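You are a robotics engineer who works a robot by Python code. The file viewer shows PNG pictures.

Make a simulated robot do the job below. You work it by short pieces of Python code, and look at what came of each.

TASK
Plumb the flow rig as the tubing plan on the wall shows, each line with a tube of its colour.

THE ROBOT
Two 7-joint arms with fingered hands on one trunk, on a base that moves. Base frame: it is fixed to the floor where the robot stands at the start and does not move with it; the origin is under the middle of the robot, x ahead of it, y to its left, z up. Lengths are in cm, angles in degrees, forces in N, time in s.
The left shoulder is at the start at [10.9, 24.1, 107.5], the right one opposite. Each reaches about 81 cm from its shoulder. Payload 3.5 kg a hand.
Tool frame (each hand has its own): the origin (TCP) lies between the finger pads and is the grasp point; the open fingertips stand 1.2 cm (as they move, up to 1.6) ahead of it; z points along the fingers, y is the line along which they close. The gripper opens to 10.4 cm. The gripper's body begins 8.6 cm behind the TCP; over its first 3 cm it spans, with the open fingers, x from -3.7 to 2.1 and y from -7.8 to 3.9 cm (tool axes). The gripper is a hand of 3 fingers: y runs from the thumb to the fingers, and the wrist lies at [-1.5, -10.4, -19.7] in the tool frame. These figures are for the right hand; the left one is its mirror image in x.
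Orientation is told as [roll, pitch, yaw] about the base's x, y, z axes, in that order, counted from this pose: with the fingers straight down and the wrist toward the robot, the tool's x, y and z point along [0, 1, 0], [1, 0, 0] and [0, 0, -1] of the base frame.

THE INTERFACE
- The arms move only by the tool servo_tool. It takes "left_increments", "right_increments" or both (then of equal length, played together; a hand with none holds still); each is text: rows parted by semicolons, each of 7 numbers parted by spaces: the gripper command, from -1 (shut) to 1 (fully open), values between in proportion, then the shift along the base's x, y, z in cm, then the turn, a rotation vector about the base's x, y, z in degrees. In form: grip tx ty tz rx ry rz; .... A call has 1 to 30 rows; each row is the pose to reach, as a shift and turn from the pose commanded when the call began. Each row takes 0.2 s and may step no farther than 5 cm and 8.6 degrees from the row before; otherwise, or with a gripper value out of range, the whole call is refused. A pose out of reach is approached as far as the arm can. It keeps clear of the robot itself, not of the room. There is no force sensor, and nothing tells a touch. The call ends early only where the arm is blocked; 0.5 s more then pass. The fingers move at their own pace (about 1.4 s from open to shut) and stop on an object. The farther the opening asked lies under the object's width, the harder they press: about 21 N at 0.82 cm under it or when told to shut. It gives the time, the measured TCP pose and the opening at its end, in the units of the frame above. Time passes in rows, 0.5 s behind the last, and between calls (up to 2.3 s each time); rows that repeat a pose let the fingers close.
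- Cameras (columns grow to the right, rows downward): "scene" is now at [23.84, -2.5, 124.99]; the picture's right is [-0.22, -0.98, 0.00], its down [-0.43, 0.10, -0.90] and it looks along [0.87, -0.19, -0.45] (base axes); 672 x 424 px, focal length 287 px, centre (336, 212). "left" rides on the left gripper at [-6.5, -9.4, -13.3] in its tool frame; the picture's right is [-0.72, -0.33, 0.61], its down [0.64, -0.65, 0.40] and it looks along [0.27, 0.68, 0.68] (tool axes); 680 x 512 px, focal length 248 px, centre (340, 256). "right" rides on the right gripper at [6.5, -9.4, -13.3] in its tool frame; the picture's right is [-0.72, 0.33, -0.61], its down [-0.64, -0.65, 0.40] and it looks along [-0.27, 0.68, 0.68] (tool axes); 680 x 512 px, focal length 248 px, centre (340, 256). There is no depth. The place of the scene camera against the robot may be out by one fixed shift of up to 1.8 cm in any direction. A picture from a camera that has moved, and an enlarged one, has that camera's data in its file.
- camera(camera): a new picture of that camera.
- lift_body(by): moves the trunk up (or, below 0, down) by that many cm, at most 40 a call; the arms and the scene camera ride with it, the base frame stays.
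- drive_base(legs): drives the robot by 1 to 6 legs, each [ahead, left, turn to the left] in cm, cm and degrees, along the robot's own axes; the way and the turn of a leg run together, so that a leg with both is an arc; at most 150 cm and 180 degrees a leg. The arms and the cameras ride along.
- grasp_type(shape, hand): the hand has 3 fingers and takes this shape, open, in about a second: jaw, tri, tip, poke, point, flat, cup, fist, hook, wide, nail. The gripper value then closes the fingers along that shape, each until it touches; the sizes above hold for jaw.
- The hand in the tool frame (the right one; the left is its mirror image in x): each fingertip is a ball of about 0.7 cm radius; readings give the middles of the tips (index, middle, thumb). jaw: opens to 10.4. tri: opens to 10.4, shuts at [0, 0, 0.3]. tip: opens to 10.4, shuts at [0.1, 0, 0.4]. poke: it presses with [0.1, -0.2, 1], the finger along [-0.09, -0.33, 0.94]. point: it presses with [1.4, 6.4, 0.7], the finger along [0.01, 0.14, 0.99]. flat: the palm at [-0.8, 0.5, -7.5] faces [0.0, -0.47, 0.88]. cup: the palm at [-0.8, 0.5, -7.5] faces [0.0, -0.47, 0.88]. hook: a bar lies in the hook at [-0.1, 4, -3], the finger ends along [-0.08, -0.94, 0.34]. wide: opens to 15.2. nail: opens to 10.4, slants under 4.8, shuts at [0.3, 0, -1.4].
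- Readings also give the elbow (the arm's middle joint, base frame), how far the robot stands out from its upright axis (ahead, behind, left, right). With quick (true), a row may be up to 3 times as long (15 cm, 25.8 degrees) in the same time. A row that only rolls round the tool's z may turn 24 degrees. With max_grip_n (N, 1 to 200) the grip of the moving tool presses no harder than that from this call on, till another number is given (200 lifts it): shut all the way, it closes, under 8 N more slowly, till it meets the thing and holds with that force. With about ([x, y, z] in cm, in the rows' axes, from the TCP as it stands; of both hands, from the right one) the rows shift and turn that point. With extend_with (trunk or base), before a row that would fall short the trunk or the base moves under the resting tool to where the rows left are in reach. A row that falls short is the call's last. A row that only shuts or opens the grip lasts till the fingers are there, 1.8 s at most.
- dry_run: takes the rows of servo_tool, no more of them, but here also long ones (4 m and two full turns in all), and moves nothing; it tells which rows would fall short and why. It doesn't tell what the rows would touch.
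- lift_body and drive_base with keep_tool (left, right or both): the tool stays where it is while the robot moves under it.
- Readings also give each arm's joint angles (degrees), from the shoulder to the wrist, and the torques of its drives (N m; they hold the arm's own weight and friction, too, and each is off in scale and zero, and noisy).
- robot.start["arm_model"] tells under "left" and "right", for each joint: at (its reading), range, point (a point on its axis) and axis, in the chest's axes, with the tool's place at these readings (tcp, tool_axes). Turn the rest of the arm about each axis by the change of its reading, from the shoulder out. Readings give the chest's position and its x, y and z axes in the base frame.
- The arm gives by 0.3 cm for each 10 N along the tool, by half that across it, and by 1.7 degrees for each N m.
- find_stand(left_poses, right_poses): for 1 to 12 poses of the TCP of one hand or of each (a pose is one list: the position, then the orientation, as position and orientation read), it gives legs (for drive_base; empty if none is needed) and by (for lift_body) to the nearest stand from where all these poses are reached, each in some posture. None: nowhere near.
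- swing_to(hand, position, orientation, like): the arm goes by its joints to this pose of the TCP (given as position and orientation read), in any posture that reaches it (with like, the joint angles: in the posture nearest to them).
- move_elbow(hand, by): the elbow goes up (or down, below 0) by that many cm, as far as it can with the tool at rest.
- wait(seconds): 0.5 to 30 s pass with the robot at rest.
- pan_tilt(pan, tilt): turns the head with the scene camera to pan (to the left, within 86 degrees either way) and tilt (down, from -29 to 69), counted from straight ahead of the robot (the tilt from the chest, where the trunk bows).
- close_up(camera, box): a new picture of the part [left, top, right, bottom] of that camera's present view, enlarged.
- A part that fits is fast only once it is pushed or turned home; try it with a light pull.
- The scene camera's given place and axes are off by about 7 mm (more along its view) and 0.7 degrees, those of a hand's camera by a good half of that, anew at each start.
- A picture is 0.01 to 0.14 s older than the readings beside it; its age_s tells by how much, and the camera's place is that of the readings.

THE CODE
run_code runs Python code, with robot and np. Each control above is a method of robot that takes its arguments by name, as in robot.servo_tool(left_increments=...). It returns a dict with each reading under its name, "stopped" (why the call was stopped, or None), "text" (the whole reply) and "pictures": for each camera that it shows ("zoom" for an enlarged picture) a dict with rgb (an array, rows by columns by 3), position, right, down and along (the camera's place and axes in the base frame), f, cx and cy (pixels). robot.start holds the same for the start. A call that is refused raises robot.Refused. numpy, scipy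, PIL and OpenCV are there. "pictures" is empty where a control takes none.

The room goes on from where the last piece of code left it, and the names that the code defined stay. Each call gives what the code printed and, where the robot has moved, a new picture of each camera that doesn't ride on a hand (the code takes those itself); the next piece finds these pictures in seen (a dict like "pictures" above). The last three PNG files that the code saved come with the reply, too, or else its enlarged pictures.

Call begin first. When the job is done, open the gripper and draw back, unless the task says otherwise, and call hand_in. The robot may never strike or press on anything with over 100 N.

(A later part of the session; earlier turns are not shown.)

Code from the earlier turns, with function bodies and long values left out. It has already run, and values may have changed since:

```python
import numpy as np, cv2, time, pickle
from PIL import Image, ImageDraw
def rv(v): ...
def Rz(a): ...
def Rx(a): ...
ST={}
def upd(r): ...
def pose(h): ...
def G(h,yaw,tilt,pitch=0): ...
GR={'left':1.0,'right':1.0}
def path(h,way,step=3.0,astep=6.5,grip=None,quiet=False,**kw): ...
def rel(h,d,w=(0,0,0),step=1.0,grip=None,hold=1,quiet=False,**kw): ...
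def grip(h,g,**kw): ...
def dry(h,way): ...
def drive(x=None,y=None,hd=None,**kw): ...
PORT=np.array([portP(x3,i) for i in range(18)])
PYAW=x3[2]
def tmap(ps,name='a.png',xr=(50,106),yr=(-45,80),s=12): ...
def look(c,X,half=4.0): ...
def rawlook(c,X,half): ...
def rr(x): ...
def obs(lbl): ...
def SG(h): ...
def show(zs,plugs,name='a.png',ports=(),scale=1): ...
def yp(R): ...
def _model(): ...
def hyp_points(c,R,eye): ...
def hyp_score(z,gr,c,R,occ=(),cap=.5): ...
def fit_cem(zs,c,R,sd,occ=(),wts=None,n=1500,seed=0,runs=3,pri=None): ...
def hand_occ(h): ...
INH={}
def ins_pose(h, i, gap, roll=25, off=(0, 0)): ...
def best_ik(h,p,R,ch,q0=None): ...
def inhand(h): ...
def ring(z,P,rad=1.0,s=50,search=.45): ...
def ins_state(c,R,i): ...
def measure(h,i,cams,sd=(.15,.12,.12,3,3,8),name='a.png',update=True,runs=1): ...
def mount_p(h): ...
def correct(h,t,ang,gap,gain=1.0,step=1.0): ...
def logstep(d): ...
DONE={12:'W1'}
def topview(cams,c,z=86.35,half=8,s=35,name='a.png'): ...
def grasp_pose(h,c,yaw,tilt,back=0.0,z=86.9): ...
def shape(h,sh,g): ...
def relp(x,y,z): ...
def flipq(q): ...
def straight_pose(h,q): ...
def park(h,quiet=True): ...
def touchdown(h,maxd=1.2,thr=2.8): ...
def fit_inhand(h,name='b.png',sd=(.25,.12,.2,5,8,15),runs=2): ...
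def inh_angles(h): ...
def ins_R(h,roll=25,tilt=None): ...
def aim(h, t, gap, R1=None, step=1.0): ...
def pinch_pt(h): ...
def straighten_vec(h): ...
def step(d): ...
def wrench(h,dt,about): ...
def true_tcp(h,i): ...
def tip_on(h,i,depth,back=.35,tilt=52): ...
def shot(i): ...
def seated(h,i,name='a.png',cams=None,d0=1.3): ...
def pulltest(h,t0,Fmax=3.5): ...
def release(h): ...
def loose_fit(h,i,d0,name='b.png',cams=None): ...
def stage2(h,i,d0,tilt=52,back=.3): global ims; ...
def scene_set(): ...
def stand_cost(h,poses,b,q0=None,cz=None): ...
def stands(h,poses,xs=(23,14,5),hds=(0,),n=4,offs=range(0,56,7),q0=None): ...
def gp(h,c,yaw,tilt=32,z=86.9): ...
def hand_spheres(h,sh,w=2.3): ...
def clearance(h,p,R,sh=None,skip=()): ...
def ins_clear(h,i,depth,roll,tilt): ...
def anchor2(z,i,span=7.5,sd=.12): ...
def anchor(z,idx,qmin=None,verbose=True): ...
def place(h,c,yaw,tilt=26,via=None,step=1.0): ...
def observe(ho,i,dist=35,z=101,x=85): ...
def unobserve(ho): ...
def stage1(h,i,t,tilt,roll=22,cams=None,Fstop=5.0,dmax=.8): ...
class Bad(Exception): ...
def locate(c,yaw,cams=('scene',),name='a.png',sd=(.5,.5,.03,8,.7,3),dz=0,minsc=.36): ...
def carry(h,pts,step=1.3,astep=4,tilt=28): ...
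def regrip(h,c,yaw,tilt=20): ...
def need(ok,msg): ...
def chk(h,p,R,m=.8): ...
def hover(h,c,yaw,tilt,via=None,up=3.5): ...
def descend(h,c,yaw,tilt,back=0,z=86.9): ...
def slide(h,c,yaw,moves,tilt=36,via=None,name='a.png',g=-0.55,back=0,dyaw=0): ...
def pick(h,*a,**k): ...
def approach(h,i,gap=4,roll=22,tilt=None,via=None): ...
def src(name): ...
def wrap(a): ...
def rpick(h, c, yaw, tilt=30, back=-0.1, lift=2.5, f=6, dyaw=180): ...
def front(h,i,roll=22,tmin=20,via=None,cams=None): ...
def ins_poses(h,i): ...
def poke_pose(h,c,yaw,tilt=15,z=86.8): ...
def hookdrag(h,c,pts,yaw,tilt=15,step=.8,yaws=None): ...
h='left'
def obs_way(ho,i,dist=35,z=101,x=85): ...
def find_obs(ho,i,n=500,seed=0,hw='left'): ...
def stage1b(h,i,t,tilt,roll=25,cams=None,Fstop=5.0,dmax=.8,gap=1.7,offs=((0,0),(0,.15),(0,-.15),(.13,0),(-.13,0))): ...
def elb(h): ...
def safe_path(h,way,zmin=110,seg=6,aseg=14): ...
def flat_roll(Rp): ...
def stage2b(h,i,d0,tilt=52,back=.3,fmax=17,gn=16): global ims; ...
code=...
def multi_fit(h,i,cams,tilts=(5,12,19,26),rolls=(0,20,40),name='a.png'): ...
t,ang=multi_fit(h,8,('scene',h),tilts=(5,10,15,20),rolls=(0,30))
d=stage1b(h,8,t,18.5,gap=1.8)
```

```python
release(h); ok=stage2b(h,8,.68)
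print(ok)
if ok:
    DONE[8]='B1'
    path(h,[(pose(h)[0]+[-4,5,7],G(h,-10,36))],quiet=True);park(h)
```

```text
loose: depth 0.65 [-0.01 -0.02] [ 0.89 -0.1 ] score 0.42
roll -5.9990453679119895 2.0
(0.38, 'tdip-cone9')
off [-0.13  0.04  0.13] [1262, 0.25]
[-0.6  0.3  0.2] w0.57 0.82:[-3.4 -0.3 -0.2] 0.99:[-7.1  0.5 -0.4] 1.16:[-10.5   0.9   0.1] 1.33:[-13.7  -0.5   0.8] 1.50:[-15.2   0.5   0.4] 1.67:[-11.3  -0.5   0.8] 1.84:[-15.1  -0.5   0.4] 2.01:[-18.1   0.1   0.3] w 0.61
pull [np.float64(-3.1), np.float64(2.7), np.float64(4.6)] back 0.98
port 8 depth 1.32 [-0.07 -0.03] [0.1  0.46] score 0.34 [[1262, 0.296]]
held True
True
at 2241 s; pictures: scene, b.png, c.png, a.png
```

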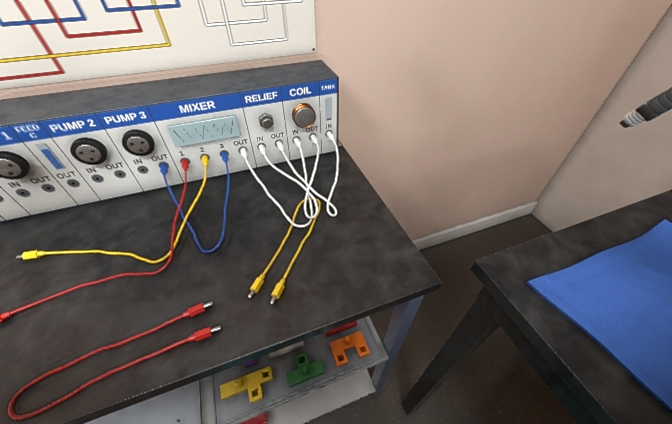

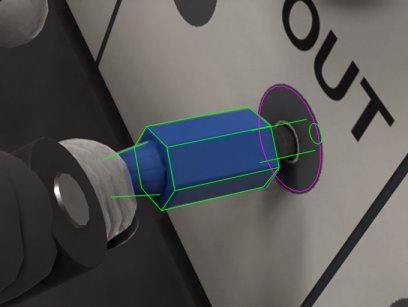

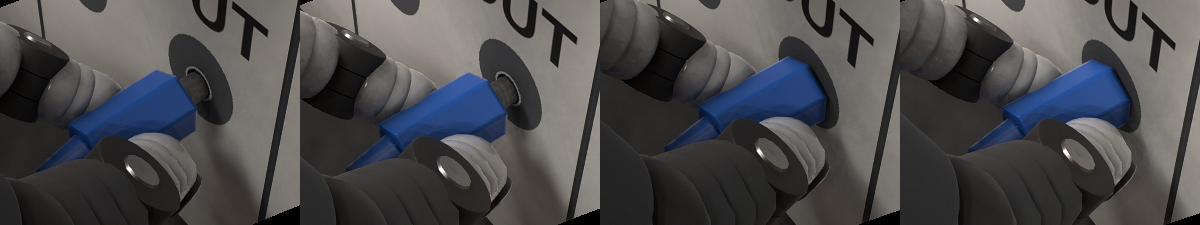

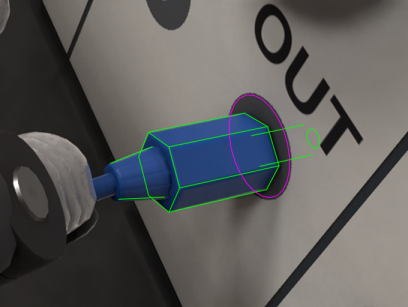

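```python
print(DONE)
drive(hd=0);drive(20,28,0)
SS=scene_set();tmap(SS,'a.png',(48,106),(-20,80),11)
```

```text
{12: 'W1', 13: 'W2', 14: 'W3', 15: 'W1', 16: 'W2', 17: 'W3', 11: 'B1', 10: 'Y1', 9: 'R1', 8: 'B1'}
base [17.19 -7.1  -0.4 ] None
base [20.1  29.39  0.1 ] None
at 2245 s; pictures: scene, a.png
```

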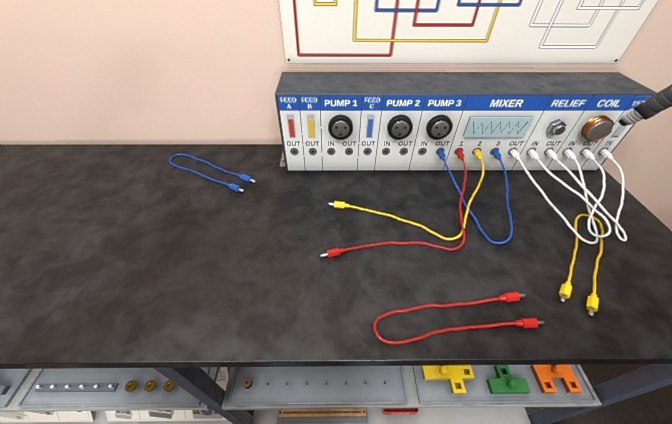

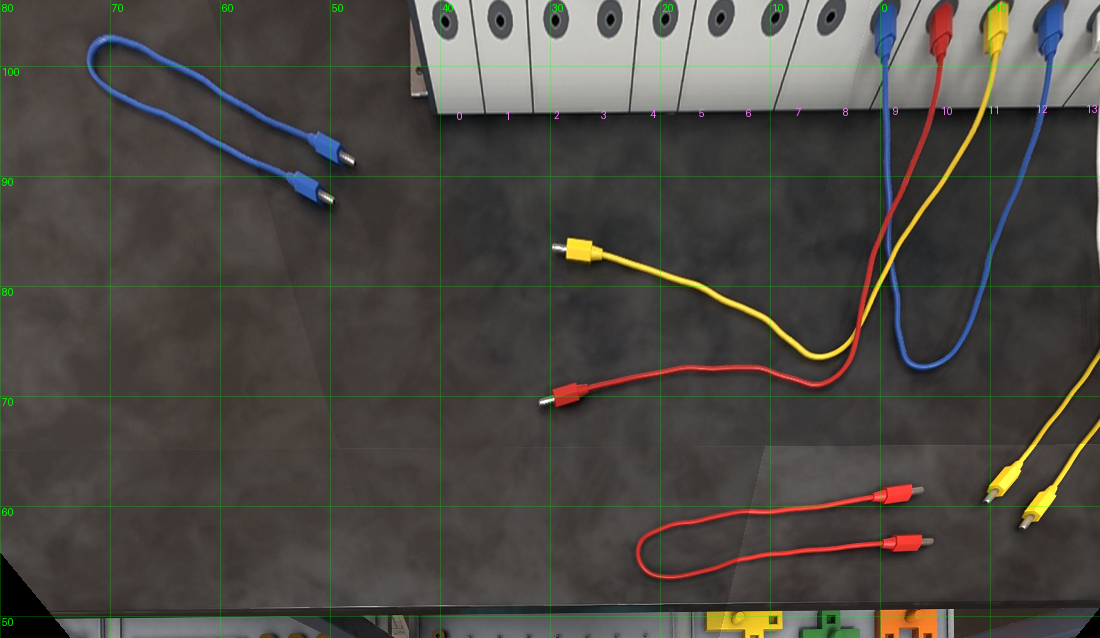

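```python
upd(robot.grasp_type(shape='poke',hand=h));GR[h]=1;grip(h,1,quiet=True,max_grip_n=200)
b=stands(h,[gp(h,(74.5,25),-45,15),gp(h,(64,24),-45,15),gp(h,(74.5,25),-45,15,z=97)],xs=(4,9,14),offs=range(-14,28,7),n=2)
drive(*b)
p,R=poke_pose(h,(74.5,25),-45)
path(h,[(p+[-3,5,12],R),(p+[0,0,4],R)])
hookdrag(h,(74.5,25),[(69,25),(63.5,23.5)],-45)
path(h,[(pose(h)[0]+[4,20,14],G(h,-50,25))],quiet=True)
SS=scene_set();tmap(SS,'a.png',(48,106),(-20,80),11)
```

```text
0.03 (14, 18, 0) [[102, 11, -119, 84, -125, 73, -43], [104, 12, -120, 108, -128, 86, -24], [113, 14, -114, 89, -115, 79, -49]]
0.03 (9, 18, 0) [[99, 6, -118, 68, -122, 68, -53], [103, 11, -119, 97, -126, 80, -33], [110, 9, -114, 74, -113, 74, -58]]
base [14.42 17.97 -0.1 ] None
left p [74.3  24.93 91.27] w 0.01 q [ 107.   11. -117.   87. -120.   76.  -44.] elb [ 52.  46. 121.]
["left joints allow a turn about the tool's z of: [140.0, -70.0]"]
  err 0.33 cm 0.2 deg
touch cmd 86.89 z 87.08 [0.18 0.6  2.9 ]
dz 0.030432115961090744
[68.81 25.21 87.05] [ 0.7 -0.1 -1.2]
[63.3  23.62 87.12] [ 1.2 -0.4 -1.5]
at 2274 s; pictures: scene, a.png
```

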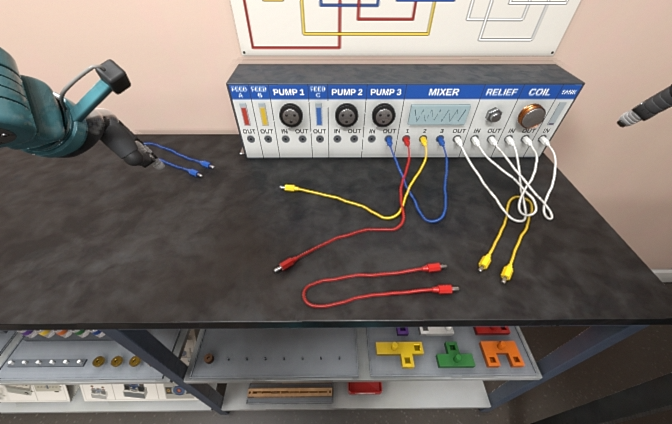

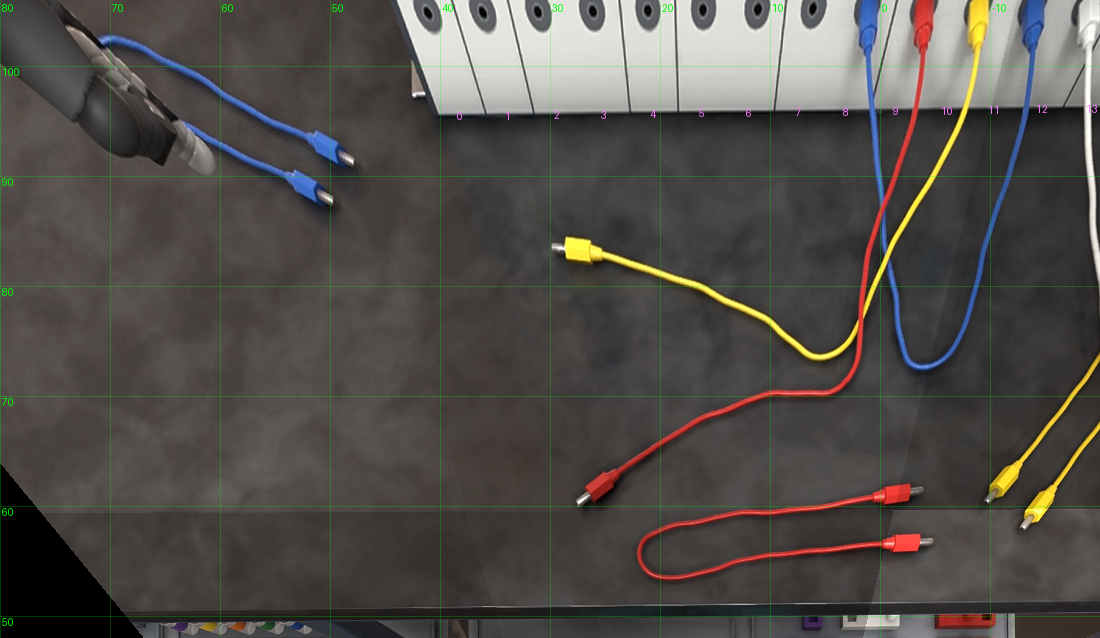

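```python
P=[gp(h,(100.3,69.3),-30,22),gp(h,(82,71),-35,22),gp(h,(63,45),-40,22)]
b=stands(h,P,xs=(23,19,15),offs=range(0,35,7),n=3)
park(h);drive(*b)
p,R=poke_pose(h,(100.2,69.3),-30,22)
print(dry(h,[(p+[-8,0,10],R),(p+[0,0,3],R),(p,R)])[:200])
path(h,[(p+[-8,0,10],R),(p+[-1,0,4],R)])
topview([h,'scene'],(98,66),half=10,s=28)
```

```text
1000.26 (23, 41, 0) []
1000.57 (23, 34, 0) []
1000.62 (23, 48, 0) []
base [22.5  41.17  0.2 ] None
left hand would fall short: row 3 (row 3: the arm is stretched; short by 1.8 cm and 0.0 degrees; the last pose is in reach with the trunk moved by -10.0 cm; with extend_with the robot looks for a plac
left p [98.96 69.67 90.85] w 0.01 q [  93.   14. -110.   34. -116.   53.  -75.] elb [ 59.  71. 115.]
["left joints allow a turn about the tool's z of: [50.0, -10.0]"]
  err 0.23 cm 0.3 deg
at 2283 s; pictures: scene, a.png
```

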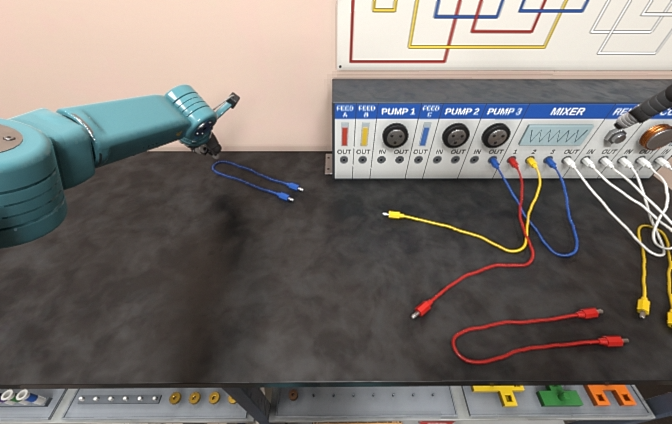

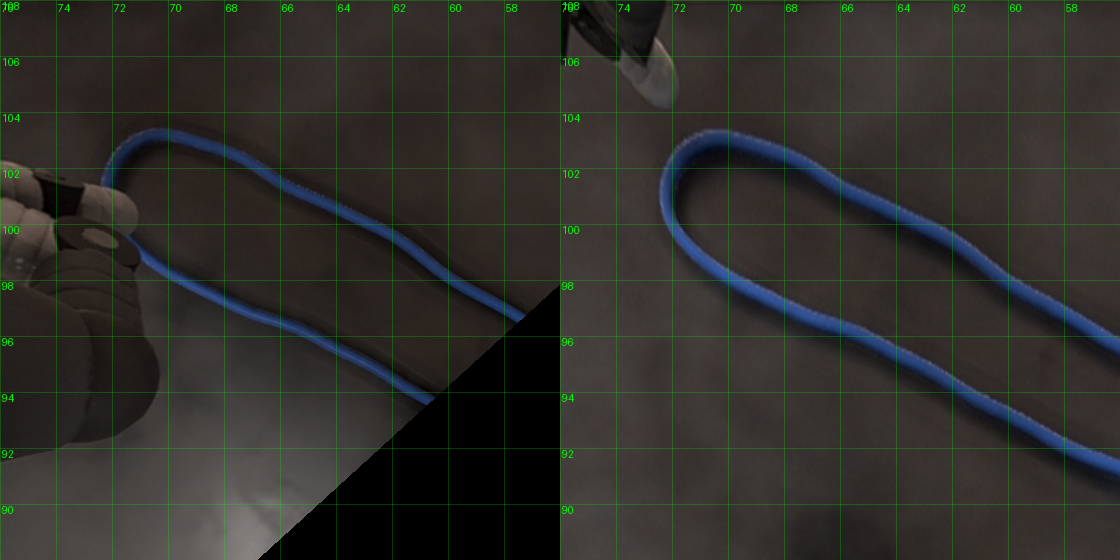

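```python
p,R=poke_pose(h,(99.4,68.3),-45,30)
t=dry(h,[(p+[0,0,3],R),(p-[0,0,.5],R)]);print(t[:200])
need(t.startswith('every'),'reach')
hookdrag(h,(99.4,68.3),[(94,72.5),(86,73.5),(77,69),(71,62)],-45,30)
print(ST['left_joint angles'],elb(h))
rel(h,[0,0,4],quiet=True)
topview([h,'scene'],(80,56),half=16,s=18)
```

```text
every row is in reach
left fingertips at the last pose, as now bent (base frame): [[114.3, 38.2, 86.4], [112.4, 41.1, 90.2], [113.2, 39.7, 90.4]]
touch cmd 86.78 z 86.98 [0.27 0.97 5.47]
dz 0.017871870788994215
[93.95 72.63 87.1 ] [-0.1 -2.2  3.5]
[89.95 73.41 87.13] [3.4 1.2 1.6]
[85.99 73.77 87.3 ] [4.9 1.3 1.7]
[81.48 71.59 87.  ] [-1.  -0.2 -0.7]
[76.93 69.36 87.1 ] [ 4.5  0.3 -1.9]
[73.96 65.83 87.12] [ 3.8 -0.9 -6.2]
[70.86 62.44 87.01] [ 7.3 -0.3 -5.3]
[93.2, 55.9, -111.3, 133.1, -157.2, 80.1, -33.2] [ 48.69  88.98 115.76]
at 2316 s; pictures: scene, a.png
```

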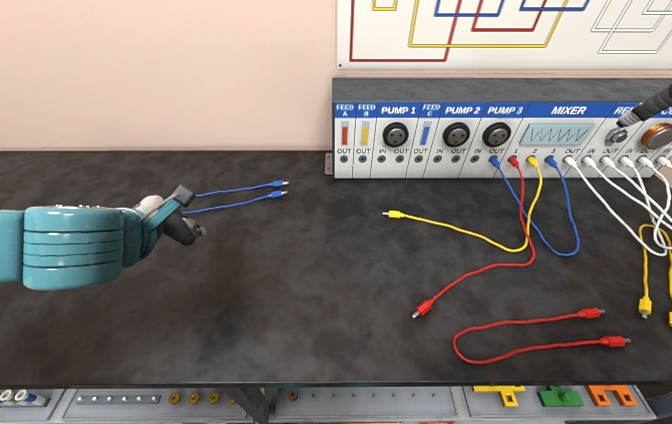

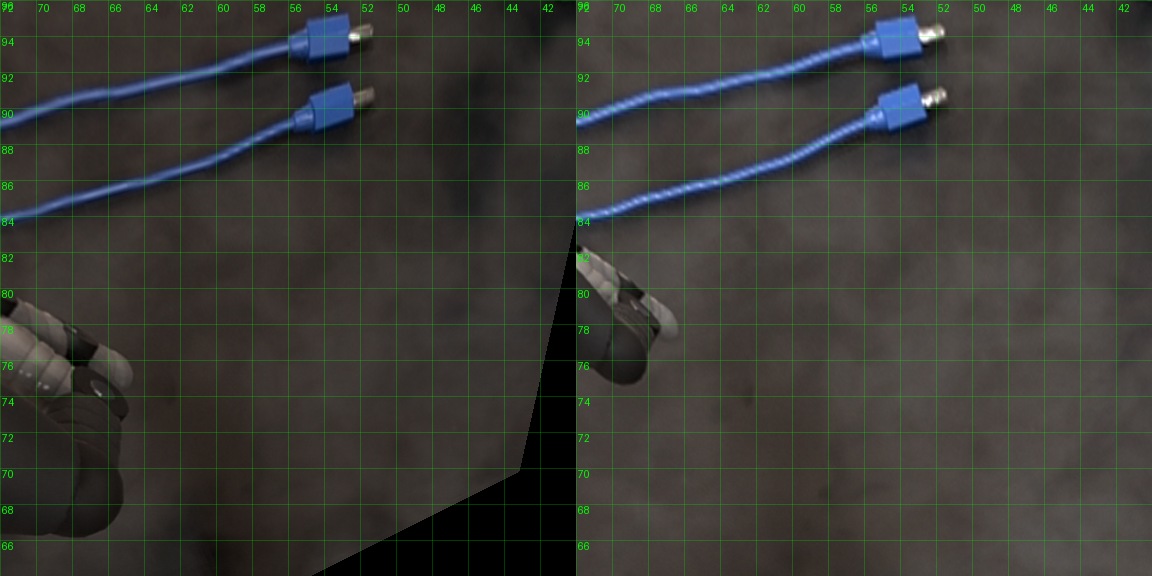

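```python
drive(13,42,0,keep_tool='left')
path(h,[(np.array([80,66,96.]),G(h,-30,18))],quiet=True)
topview([h,'scene'],(86,68),half=14,s=20)
```

```text
base [13.36 42.3   0.  ] None
at 2320 s; pictures: scene, a.png
```

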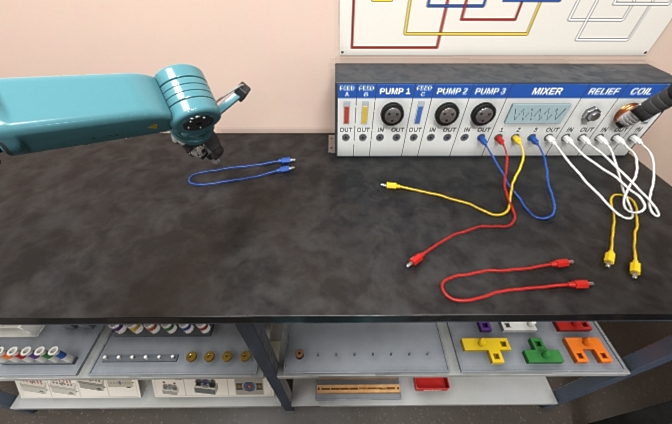

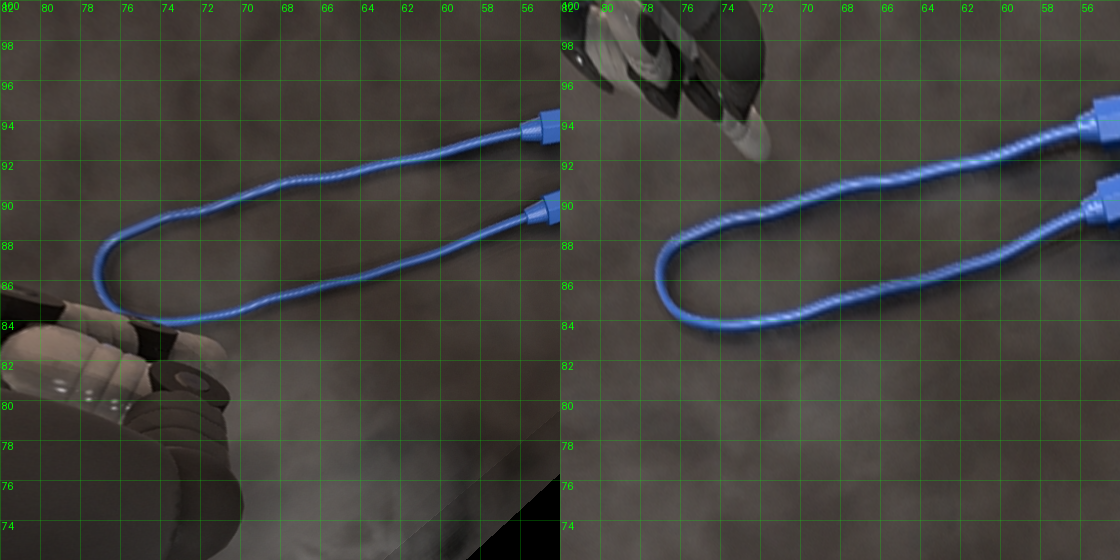

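```python
def hookdrag(h,c,pts,yaw,tilt=15,step=.8):
    p,R=poke_pose(h,c,yaw,tilt)
    path(h,[(p+[0,0,2.5],R)],quiet=True);need(np.linalg.norm(pose(h)[0]-p-[0,0,2.5])<1,'short')
    rel(h,p+[0,0,.6]-pose(h)[0],step=.7,quiet=True);z=touchdown(h,1.3,2.2);print('dz',z-p[2]);rel(h,[0,0,.1],quiet=True)
    c=np.array(c,float);Z=[]
    for k,q in enumerate(pts):
        d=np.array([q[0]-c[0],q[1]-c[1],0]);n=max(1,int(np.ceil(np.linalg.norm(d)/5)))
        for j in range(n):
            r=rel(h,d/n+[0,0,np.clip((z-pose(h)[0][2])*.6,-.12,.12)],step=step,quiet=True,hold=0);need(not r['stopped'],'stopped');Z.append(round(pose(h)[0][2]-z,2))
        c=np.array(q,float)
    print(Z,ST[h+'_joint angles']);rel(h,-d/np.linalg.norm(d)*.6,quiet=True);rel(h,[0,0,3.5],quiet=True)
hookdrag(h,(86.4,74.8),[(78,73),(70,66),(65,57),(63,47),(63,42)],-35,15)
path(h,[(pose(h)[0]+[2,22,14],G(h,-50,25))],quiet=True)
SS=scene_set();tmap(SS,'a.png',(48,106),(-10,80),12)
```

```text
touch cmd 86.82 z 87.02 [-0.94  0.95  4.33]
dz 0.04252980116216065
[np.float64(-0.09), np.float64(0.07), np.float64(0.04), np.float64(0.06), np.float64(0.03), np.float64(0.06), np.float64(0.0), np.float64(0.14), np.float64(0.11), np.float64(0.13), np.float64(0.16), np.float64(0.04)] [87.0, 2.1, -102.6, 92.1, -133.0, 102.9, -28.0]
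at 2352 s; pictures: scene, a.png
```

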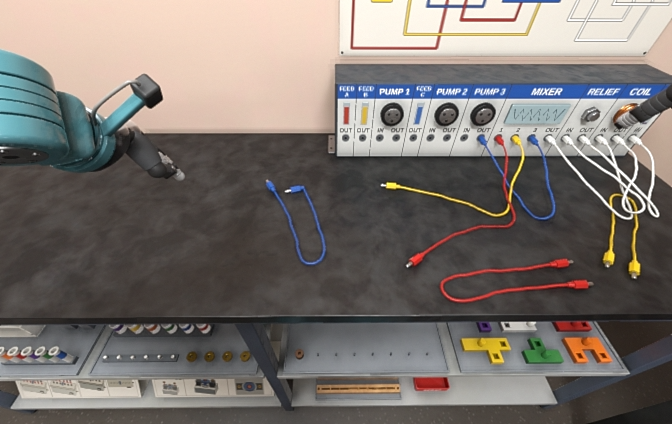

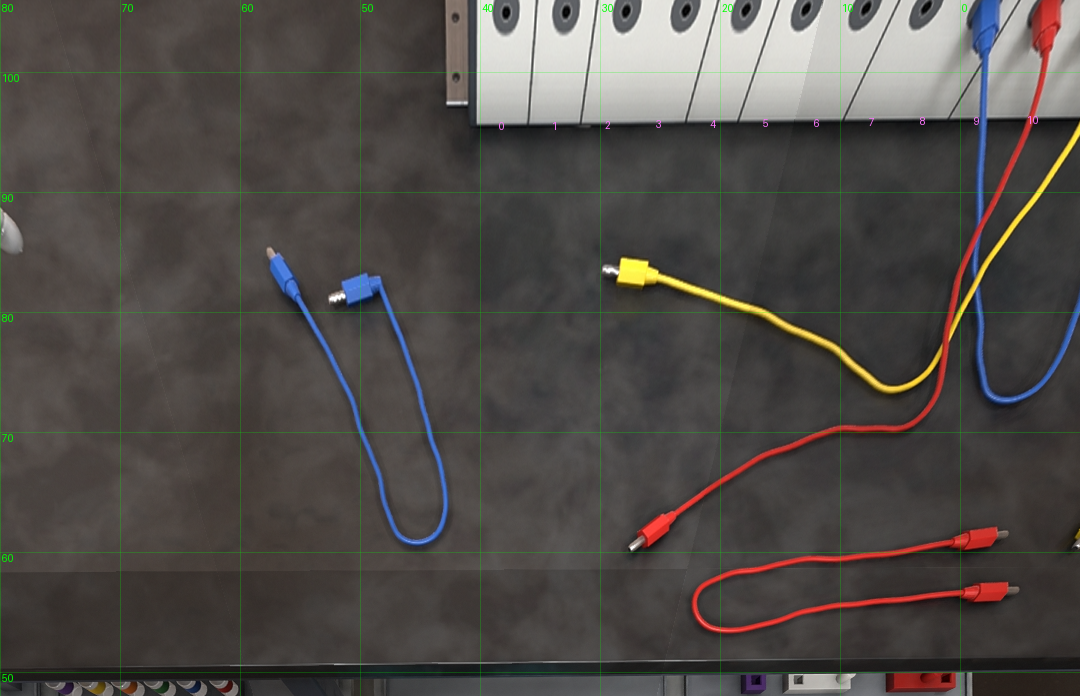

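```python
z=look('scene',[82,51,87],5);Image.fromarray(z['rgb']).resize((1008,636),Image.LANCZOS).save('a.png')
path(h,[(np.array([74,50,97.]),G(h,-20,30))],quiet=True)
z=look(h,[82,51,87],5);Image.fromarray(z['rgb']).save('b.png')
```

```text
at 2354 s; pictures: scene, a.png, b.png
```

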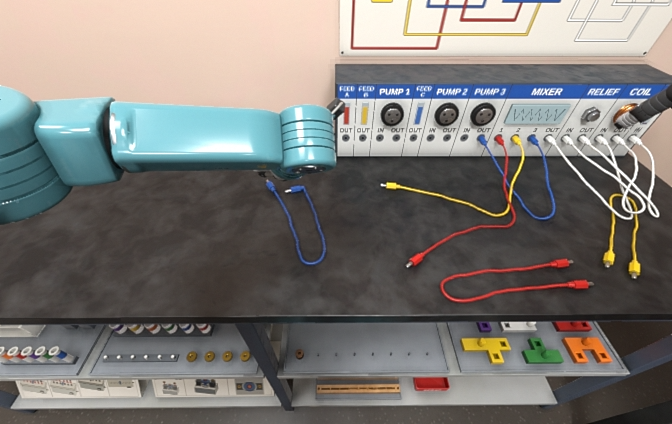

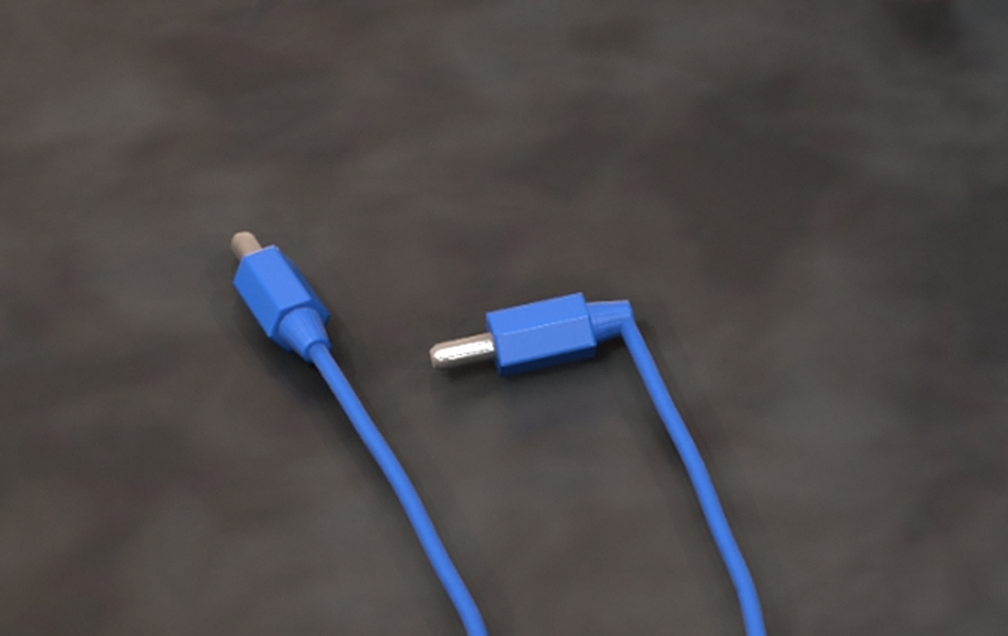

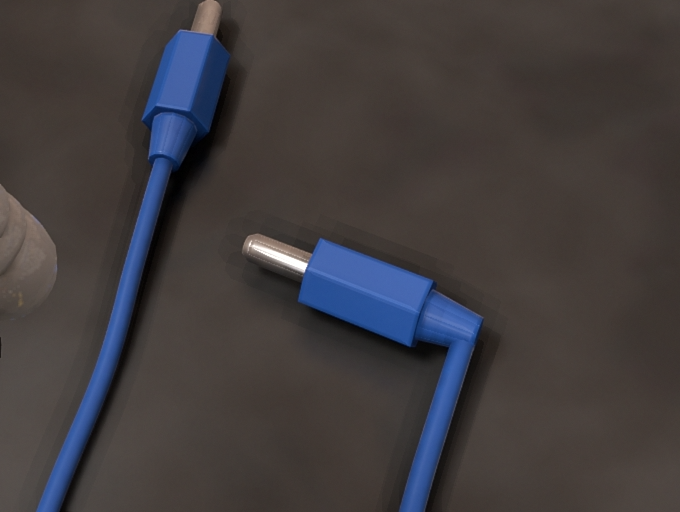

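```python
hookdrag(h,(79.3,51),[(82.5,51.6),(85.3,50.3),(86.5,47.5)],-25,15,step=.4)
rel(h,[-7,2,4],quiet=True)
z=look(h,[83,50,87],6);Image.fromarray(z['rgb']).save('b.png')
topview([h],(80,50),half=12,s=25)
```

```text
touch cmd 87.03 z 87.08 [0.3  1.07 2.63]
dz 0.03819668731416925
[np.float64(-0.14), np.float64(0.06), np.float64(-0.15)] [85.8, -17.0, -100.0, 11.3, -126.9, 70.4, -69.1]
at 2372 s; pictures: scene, b.png, a.png
```

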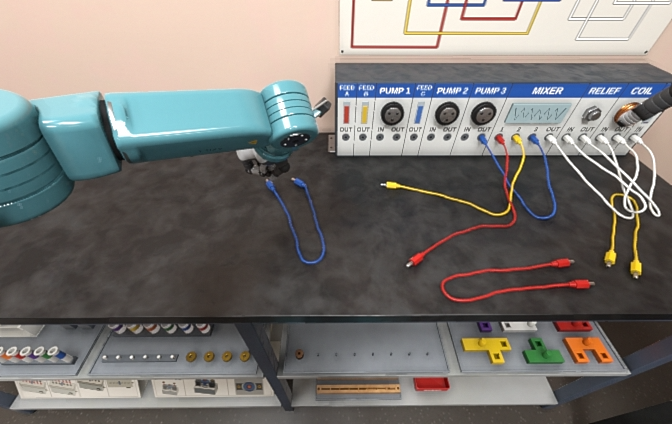

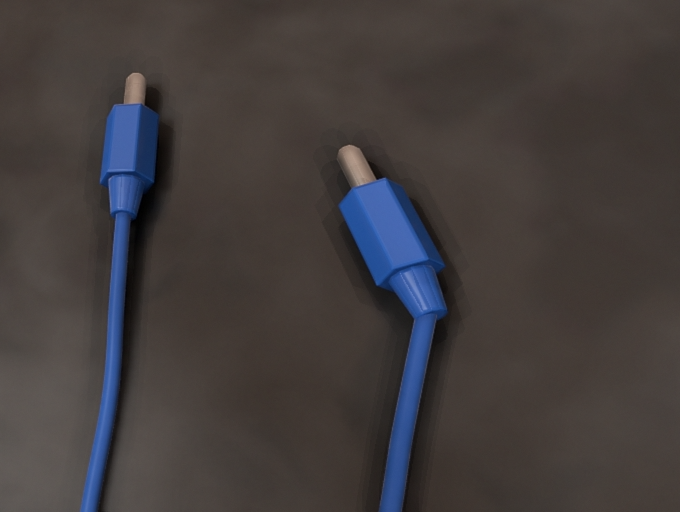

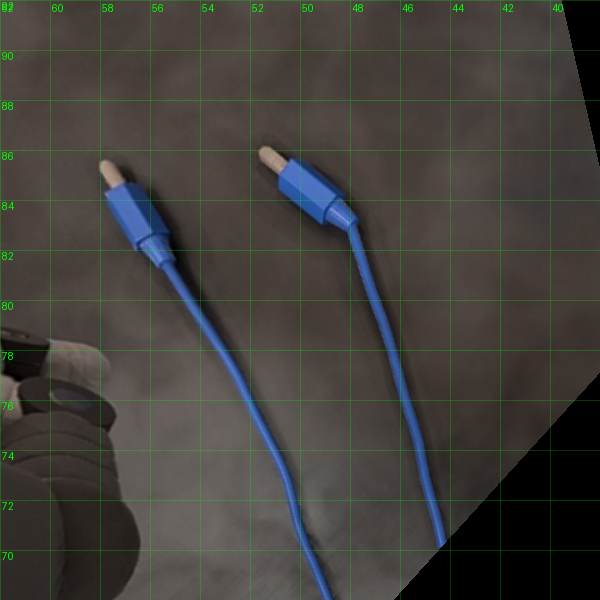

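```python
rel(h,[-2,0,4],quiet=True)
shape(h,'nail',-.55)
P=[gp(h,(84.4,49.7),52,30),gp(h,(85,38),10,z=91),gp(h,(86,26),-10,z=91),gp(h,(88,12),-15)]
b=stands(h,P,xs=(23,19,15),offs=range(14,42,4),n=3)
path(h,[(np.array([74,48,104.]),G(h,-10,32))],quiet=True)
drive(*b)
pick(h,(84.4,49.7),52,back=.45)
grip(h,-1,max_grip_n=10,quiet=True);print(ST['left_joint angles'])
f=look(h,pose(h)[0]+[-3,-2,0],7);Image.fromarray(f['rgb']).save('c.png')
```

```text
0.20 (23, 5, 0) [[91, 18, -118, 31, -107, 94, -11], [106, 31, -124, 86, -122, 87, -6], [106, 22, -122, 90, -127, 83, -10], [96, -2, -120, 64, -125, 81, -14]]
0.28 (23, 9, 0) [[91, 15, -117, 33, -106, 97, -7], [105, 26, -122, 85, -120, 90, -3], [105, 16, -121, 86, -124, 85, -9], [94, -9, -119, 55, -123, 81, -17]]
0.47 (23, 1, 0) [[89, 19, -118, 25, -107, 90, -17], [107, 36, -125, 87, -124, 84, -9], [107, 28, -124, 93, -129, 80, -12], [97, 5, -120, 72, -127, 80, -13]]
base [22.89  4.81  0.  ] None
plug [84.11 49.31 86.72] yaw,pitch [49.91 -0.26] score 0.46
touch cmd 85.43 z 85.52 [0.46 2.19 3.92]
dz 0.11 widths [0.98, 0.89, 0.89]
inhand [-0.6  -0.16 -1.14] tilt 29.7 side 1.5 scores [np.float64(0.53), np.float64(0.51)] w 0.89
[93.9, 21.5, -119.0, 38.2, -106.4, 94.4, -10.3]
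at 2398 s; pictures: scene, a.png, b.png, c.png
```

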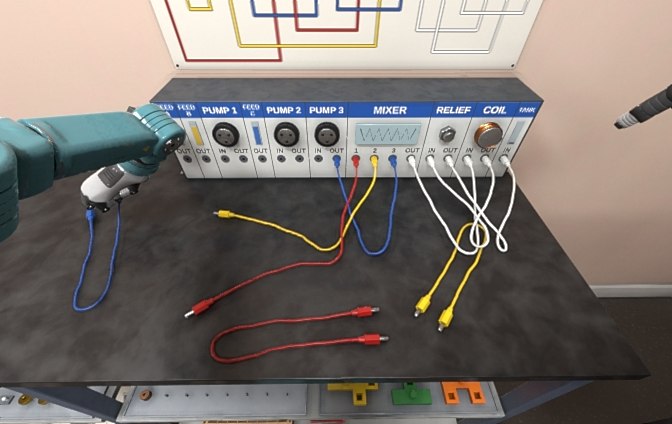

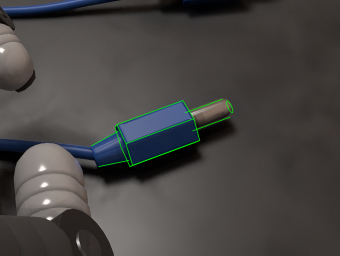

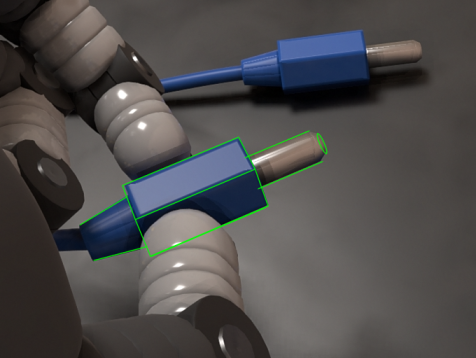

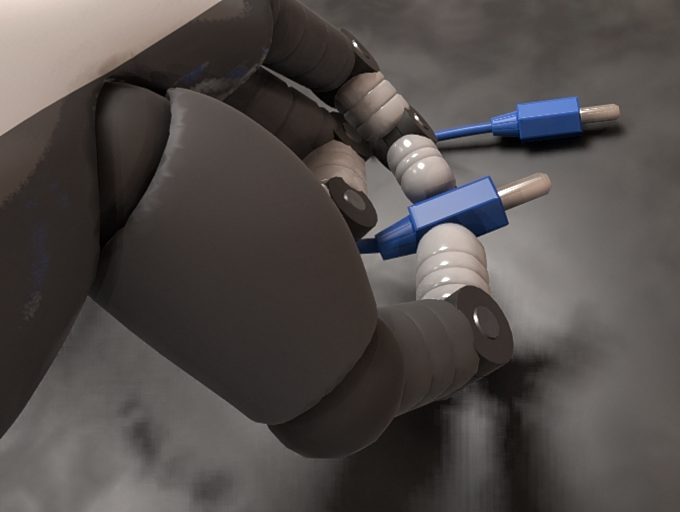

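```python
carry(h,[((85,44,91),15),((86,34,91.5),-10),((86.5,22,91.5),-18)],tilt=30)
drive(21,-7,-8,keep_tool='left')
carry(h,[((87,12,91.5),-15)],tilt=30)
fit_inhand(h,runs=3)
z=look('scene',[78,28,87],22);Image.fromarray(z['rgb']).save('a.png')
```

```text
carry True w 0.88
base [20.93 -6.94 -8.1 ] None
carry True w 0.86
inhand [-0.61 -0.2  -1.05] tilt 20.8 side 6.1 scores [np.float64(0.47), np.float64(0.47), np.float64(0.4)] w 0.86
at 2410 s; pictures: scene, b.png, a.png
```

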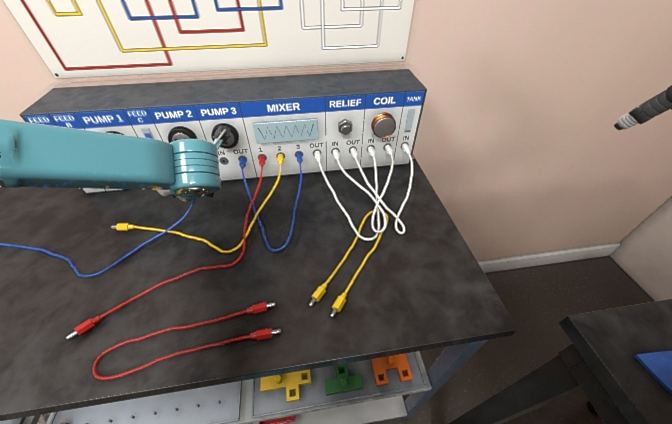

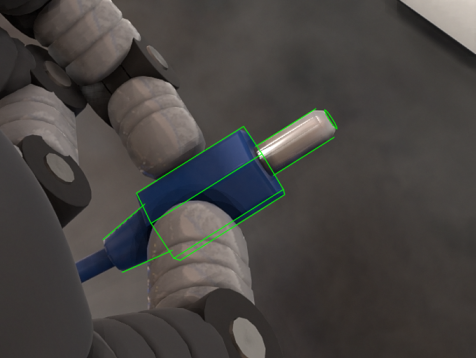

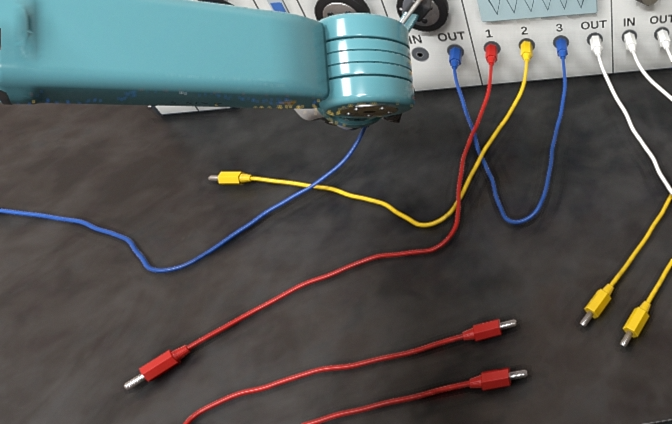

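```python
def front2(h,i,roll=25,tmin=19,tmax=26):
    tl=float(np.clip(inh_angles(h)[0],tmin,tmax));approach(h,i,roll=roll,tilt=tl)
    t0=inh_angles(h)[0];t,ang=multi_fit(h,i,('scene',h),tilts=(t0-14,t0-8,t0-2,t0+4),rolls=(0,30))
    tl=float(np.clip(inh_angles(h)[0],tmin,tmax));aim(h,t,1.9,ins_R(h,roll,tl))
    t0=inh_angles(h)[0];t,ang=multi_fit(h,i,('scene',h),tilts=(t0-8,t0,t0+8),rolls=(0,30))
    tl=float(np.clip(inh_angles(h)[0],tmin,tmax));print('w',ST[h+'_width'],'tilt',tl,'clear',ins_clear(h,i,.7,roll,tl));return t,tl
t,tl=front2(h,7)
```

```text
q [98.1, 29.1, -105.4, 70.8, -108.8, 72.5, -28.0] w 0.86
0.392 12.756327908502406 0 tilt 11.9 side 0.6 [-0.53 -0.11 -0.95] (array([-4.1 , -0.05,  0.28]), array([-1.42, 10.15]))
0.385 12.756327908502406 30 tilt 14.6 side 2.7 [-0.54 -0.11 -0.95] (array([-4.07, -0.02,  0.13]), array([-0.65,  6.83]))
0.382 6.756327908502406 0 tilt 11.8 side 0.5 [-0.53 -0.1  -0.95] (array([-4.1 , -0.05,  0.28]), array([-1.45, 10.27]))
0.381 6.756327908502406 30 tilt 11.8 side 0.5 [-0.53 -0.11 -0.95] (array([-4.1 , -0.05,  0.28]), array([-1.43, 10.26]))
0.366 18.756327908502406 0 tilt 18.8 side 5.7 [-0.55 -0.08 -0.92] (array([-4.03,  0.03, -0.12]), array([0.22, 1.74]))
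0.432 11.89998686907506 0 tilt 12.6 side 1.3 [-0.52 -0.12 -0.89] (array([-1.9 ,  0.14, -0.13]), array([3.43, 5.63]))
0.421 11.89998686907506 30 tilt 12.4 side 1.4 [-0.52 -0.13 -0.89] (array([-1.9 ,  0.14, -0.13]), array([3.6 , 5.78]))
0.411 19.899986869075057 0 tilt 12.8 side 1.4 [-0.52 -0.13 -0.9 ] (array([-1.9 ,  0.14, -0.14]), array([3.42, 5.38]))
0.410 19.899986869075057 30 tilt 13.4 side 1.8 [-0.52 -0.12 -0.89] (array([-1.9 ,  0.15, -0.18]), array([3.58, 4.71]))
0.403 3.899986869075059 0 tilt 11.9 side 1.0 [-0.52 -0.13 -0.9 ] (array([-1.9 ,  0.14, -0.09]), array([3.41, 6.41]))
w 0.86 tilt 19.0 clear (0.53, 'back-pump')
at 2415 s; pictures: scene, a.png
```

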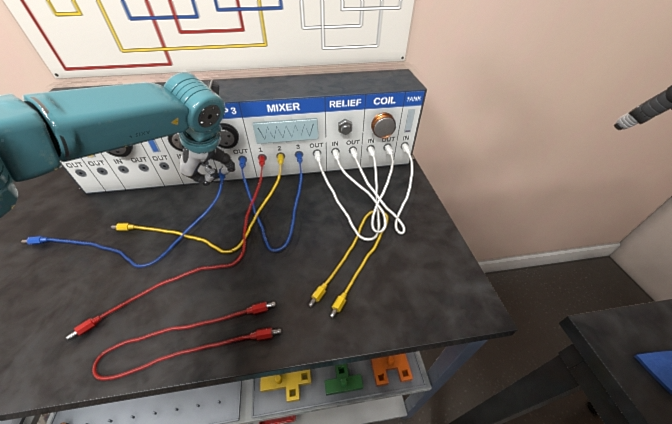

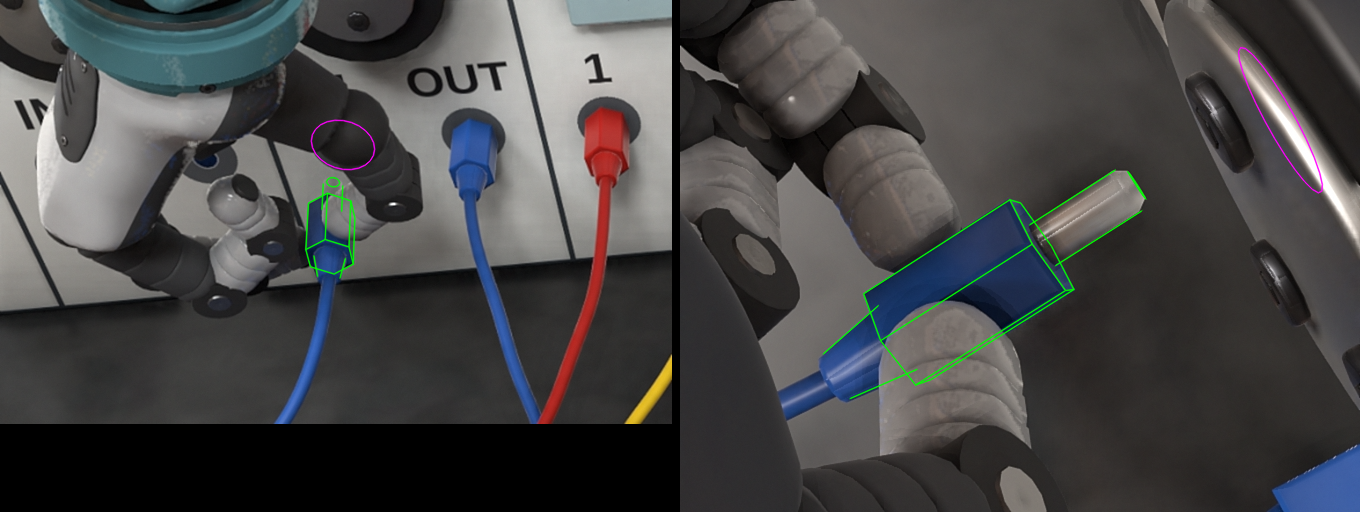

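```python
for k in('scene',h): w=anchor(look(k,PORT[7],7),[6,7,8],verbose=False);print(k,w['used'],w['shift'])
p0=pose(h)[0];rel(h,-Rz(PYAW)[:,0]*1.7,quiet=True,hold=2);print(pose(h)[0]-p0)
for k in('scene',h): w=anchor(look(k,PORT[7],7),[6,7,8],verbose=False);print(k,w['used'],w['shift'])
t,ang=measure(h,7,('scene',h),sd=(.12,.1,.12,4,4,8))
w=anchor(look(h,PORT[7],7),[6,7,8],verbose=False);z=look(h,PORT[7]-[1.5,0,0],4);z['position']=z['position']+w['shift'];show([z],[],'b.png',ports=[PORT[6],PORT[7]])
```

```text
scene [1399, 0.163] [ 0.07 -0.09  0.04]
left [1376, 0.062] [-0.11  0.02  0.01]
[-1.85 -0.1  -0.1 ]
scene [1399, 0.184] [ 0.07 -0.09  0.05]
left [1397, 0.194] [-0.08  0.08 -0.09]
tip [-3.68  0.12 -0.22] ang [3.53 6.26] score 0.39 inhand [-0.54 -0.07 -0.92] moved [ 0.02  0.05 -0.03  0.25  0.49  0.62]
at 2416 s; pictures: scene, a.png, b.png
```

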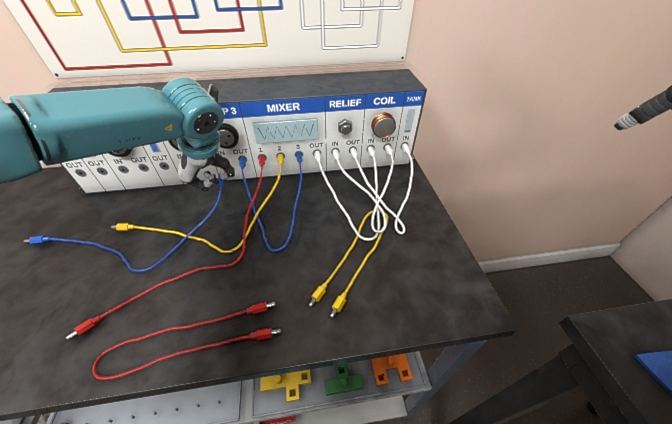

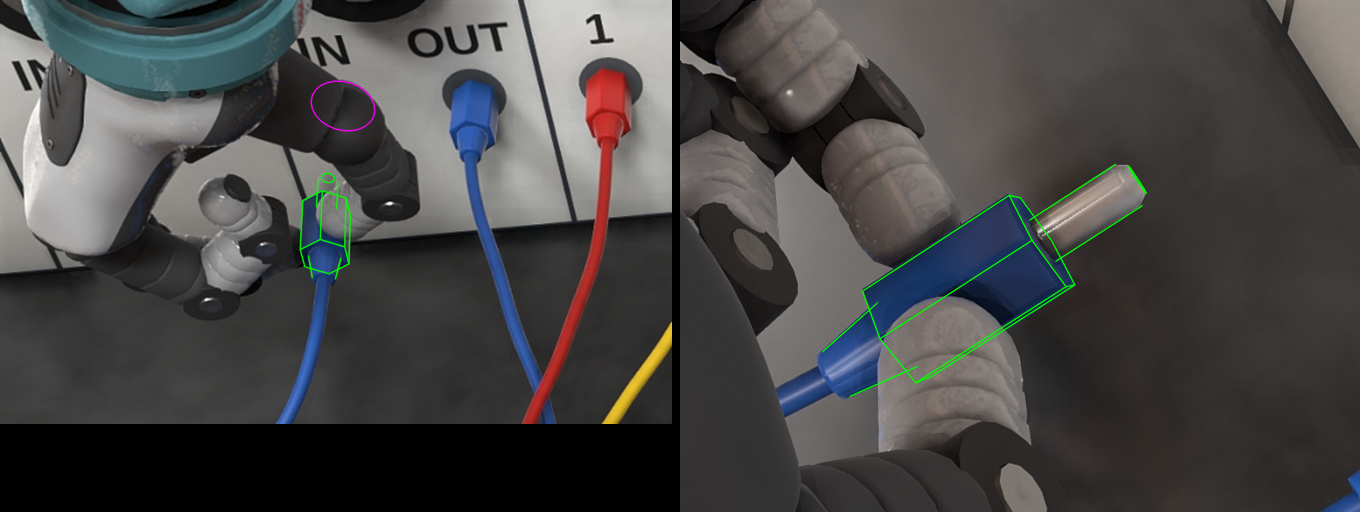

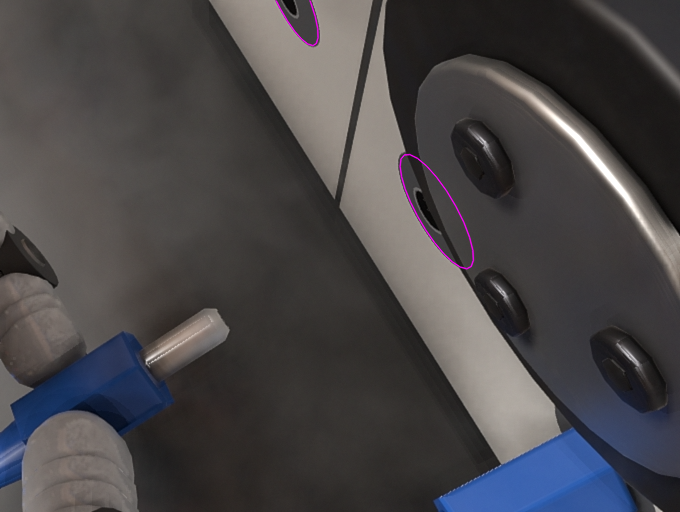

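```python
d=stage1b(h,7,t,19.5,gap=3.7);print(d)
```

```text
tip [-3.68 -0.1   0.09] ang [3.47 6.44] score 0.39 inhand [-0.52 -0.13 -0.92] moved [-0.02 -0.03  0.04  0.19 -0.21 -1.98]
tip [-3.68 -0.1   0.09] ang [3.61 6.06] score 0.39 inhand [-0.52 -0.14 -0.93] moved [ 0.    0.    0.02 -0.09 -0.39 -1.39]
0.00:[-0.2 -0.  -0.2] 0.17:[-0.   0.3 -0.2] 0.30:[-1.6  1.4 -1.1] 0.35:[-2.1  0.8 -1.5] 0.40:[-1.  -0.5 -2.3] 0.57:[-4.4  0.1 -1.8] 0.74:[-3.7  0.7 -0.9] 0.91:[-5.7  1.7 -0.5]
tip [ 0.3  -0.09  0.01] ang [ 2.82 -3.29] score 0.16 inhand [-0.38 -0.18 -1.12] moved [-0.15  0.12  0.12  0.66 -4.39  4.83]
(np.float64(21.21617515008954), np.float64(4.746263639229292)) 0.71
0.2967250519429956
at 2431 s; pictures: scene, b.png, a.png
```

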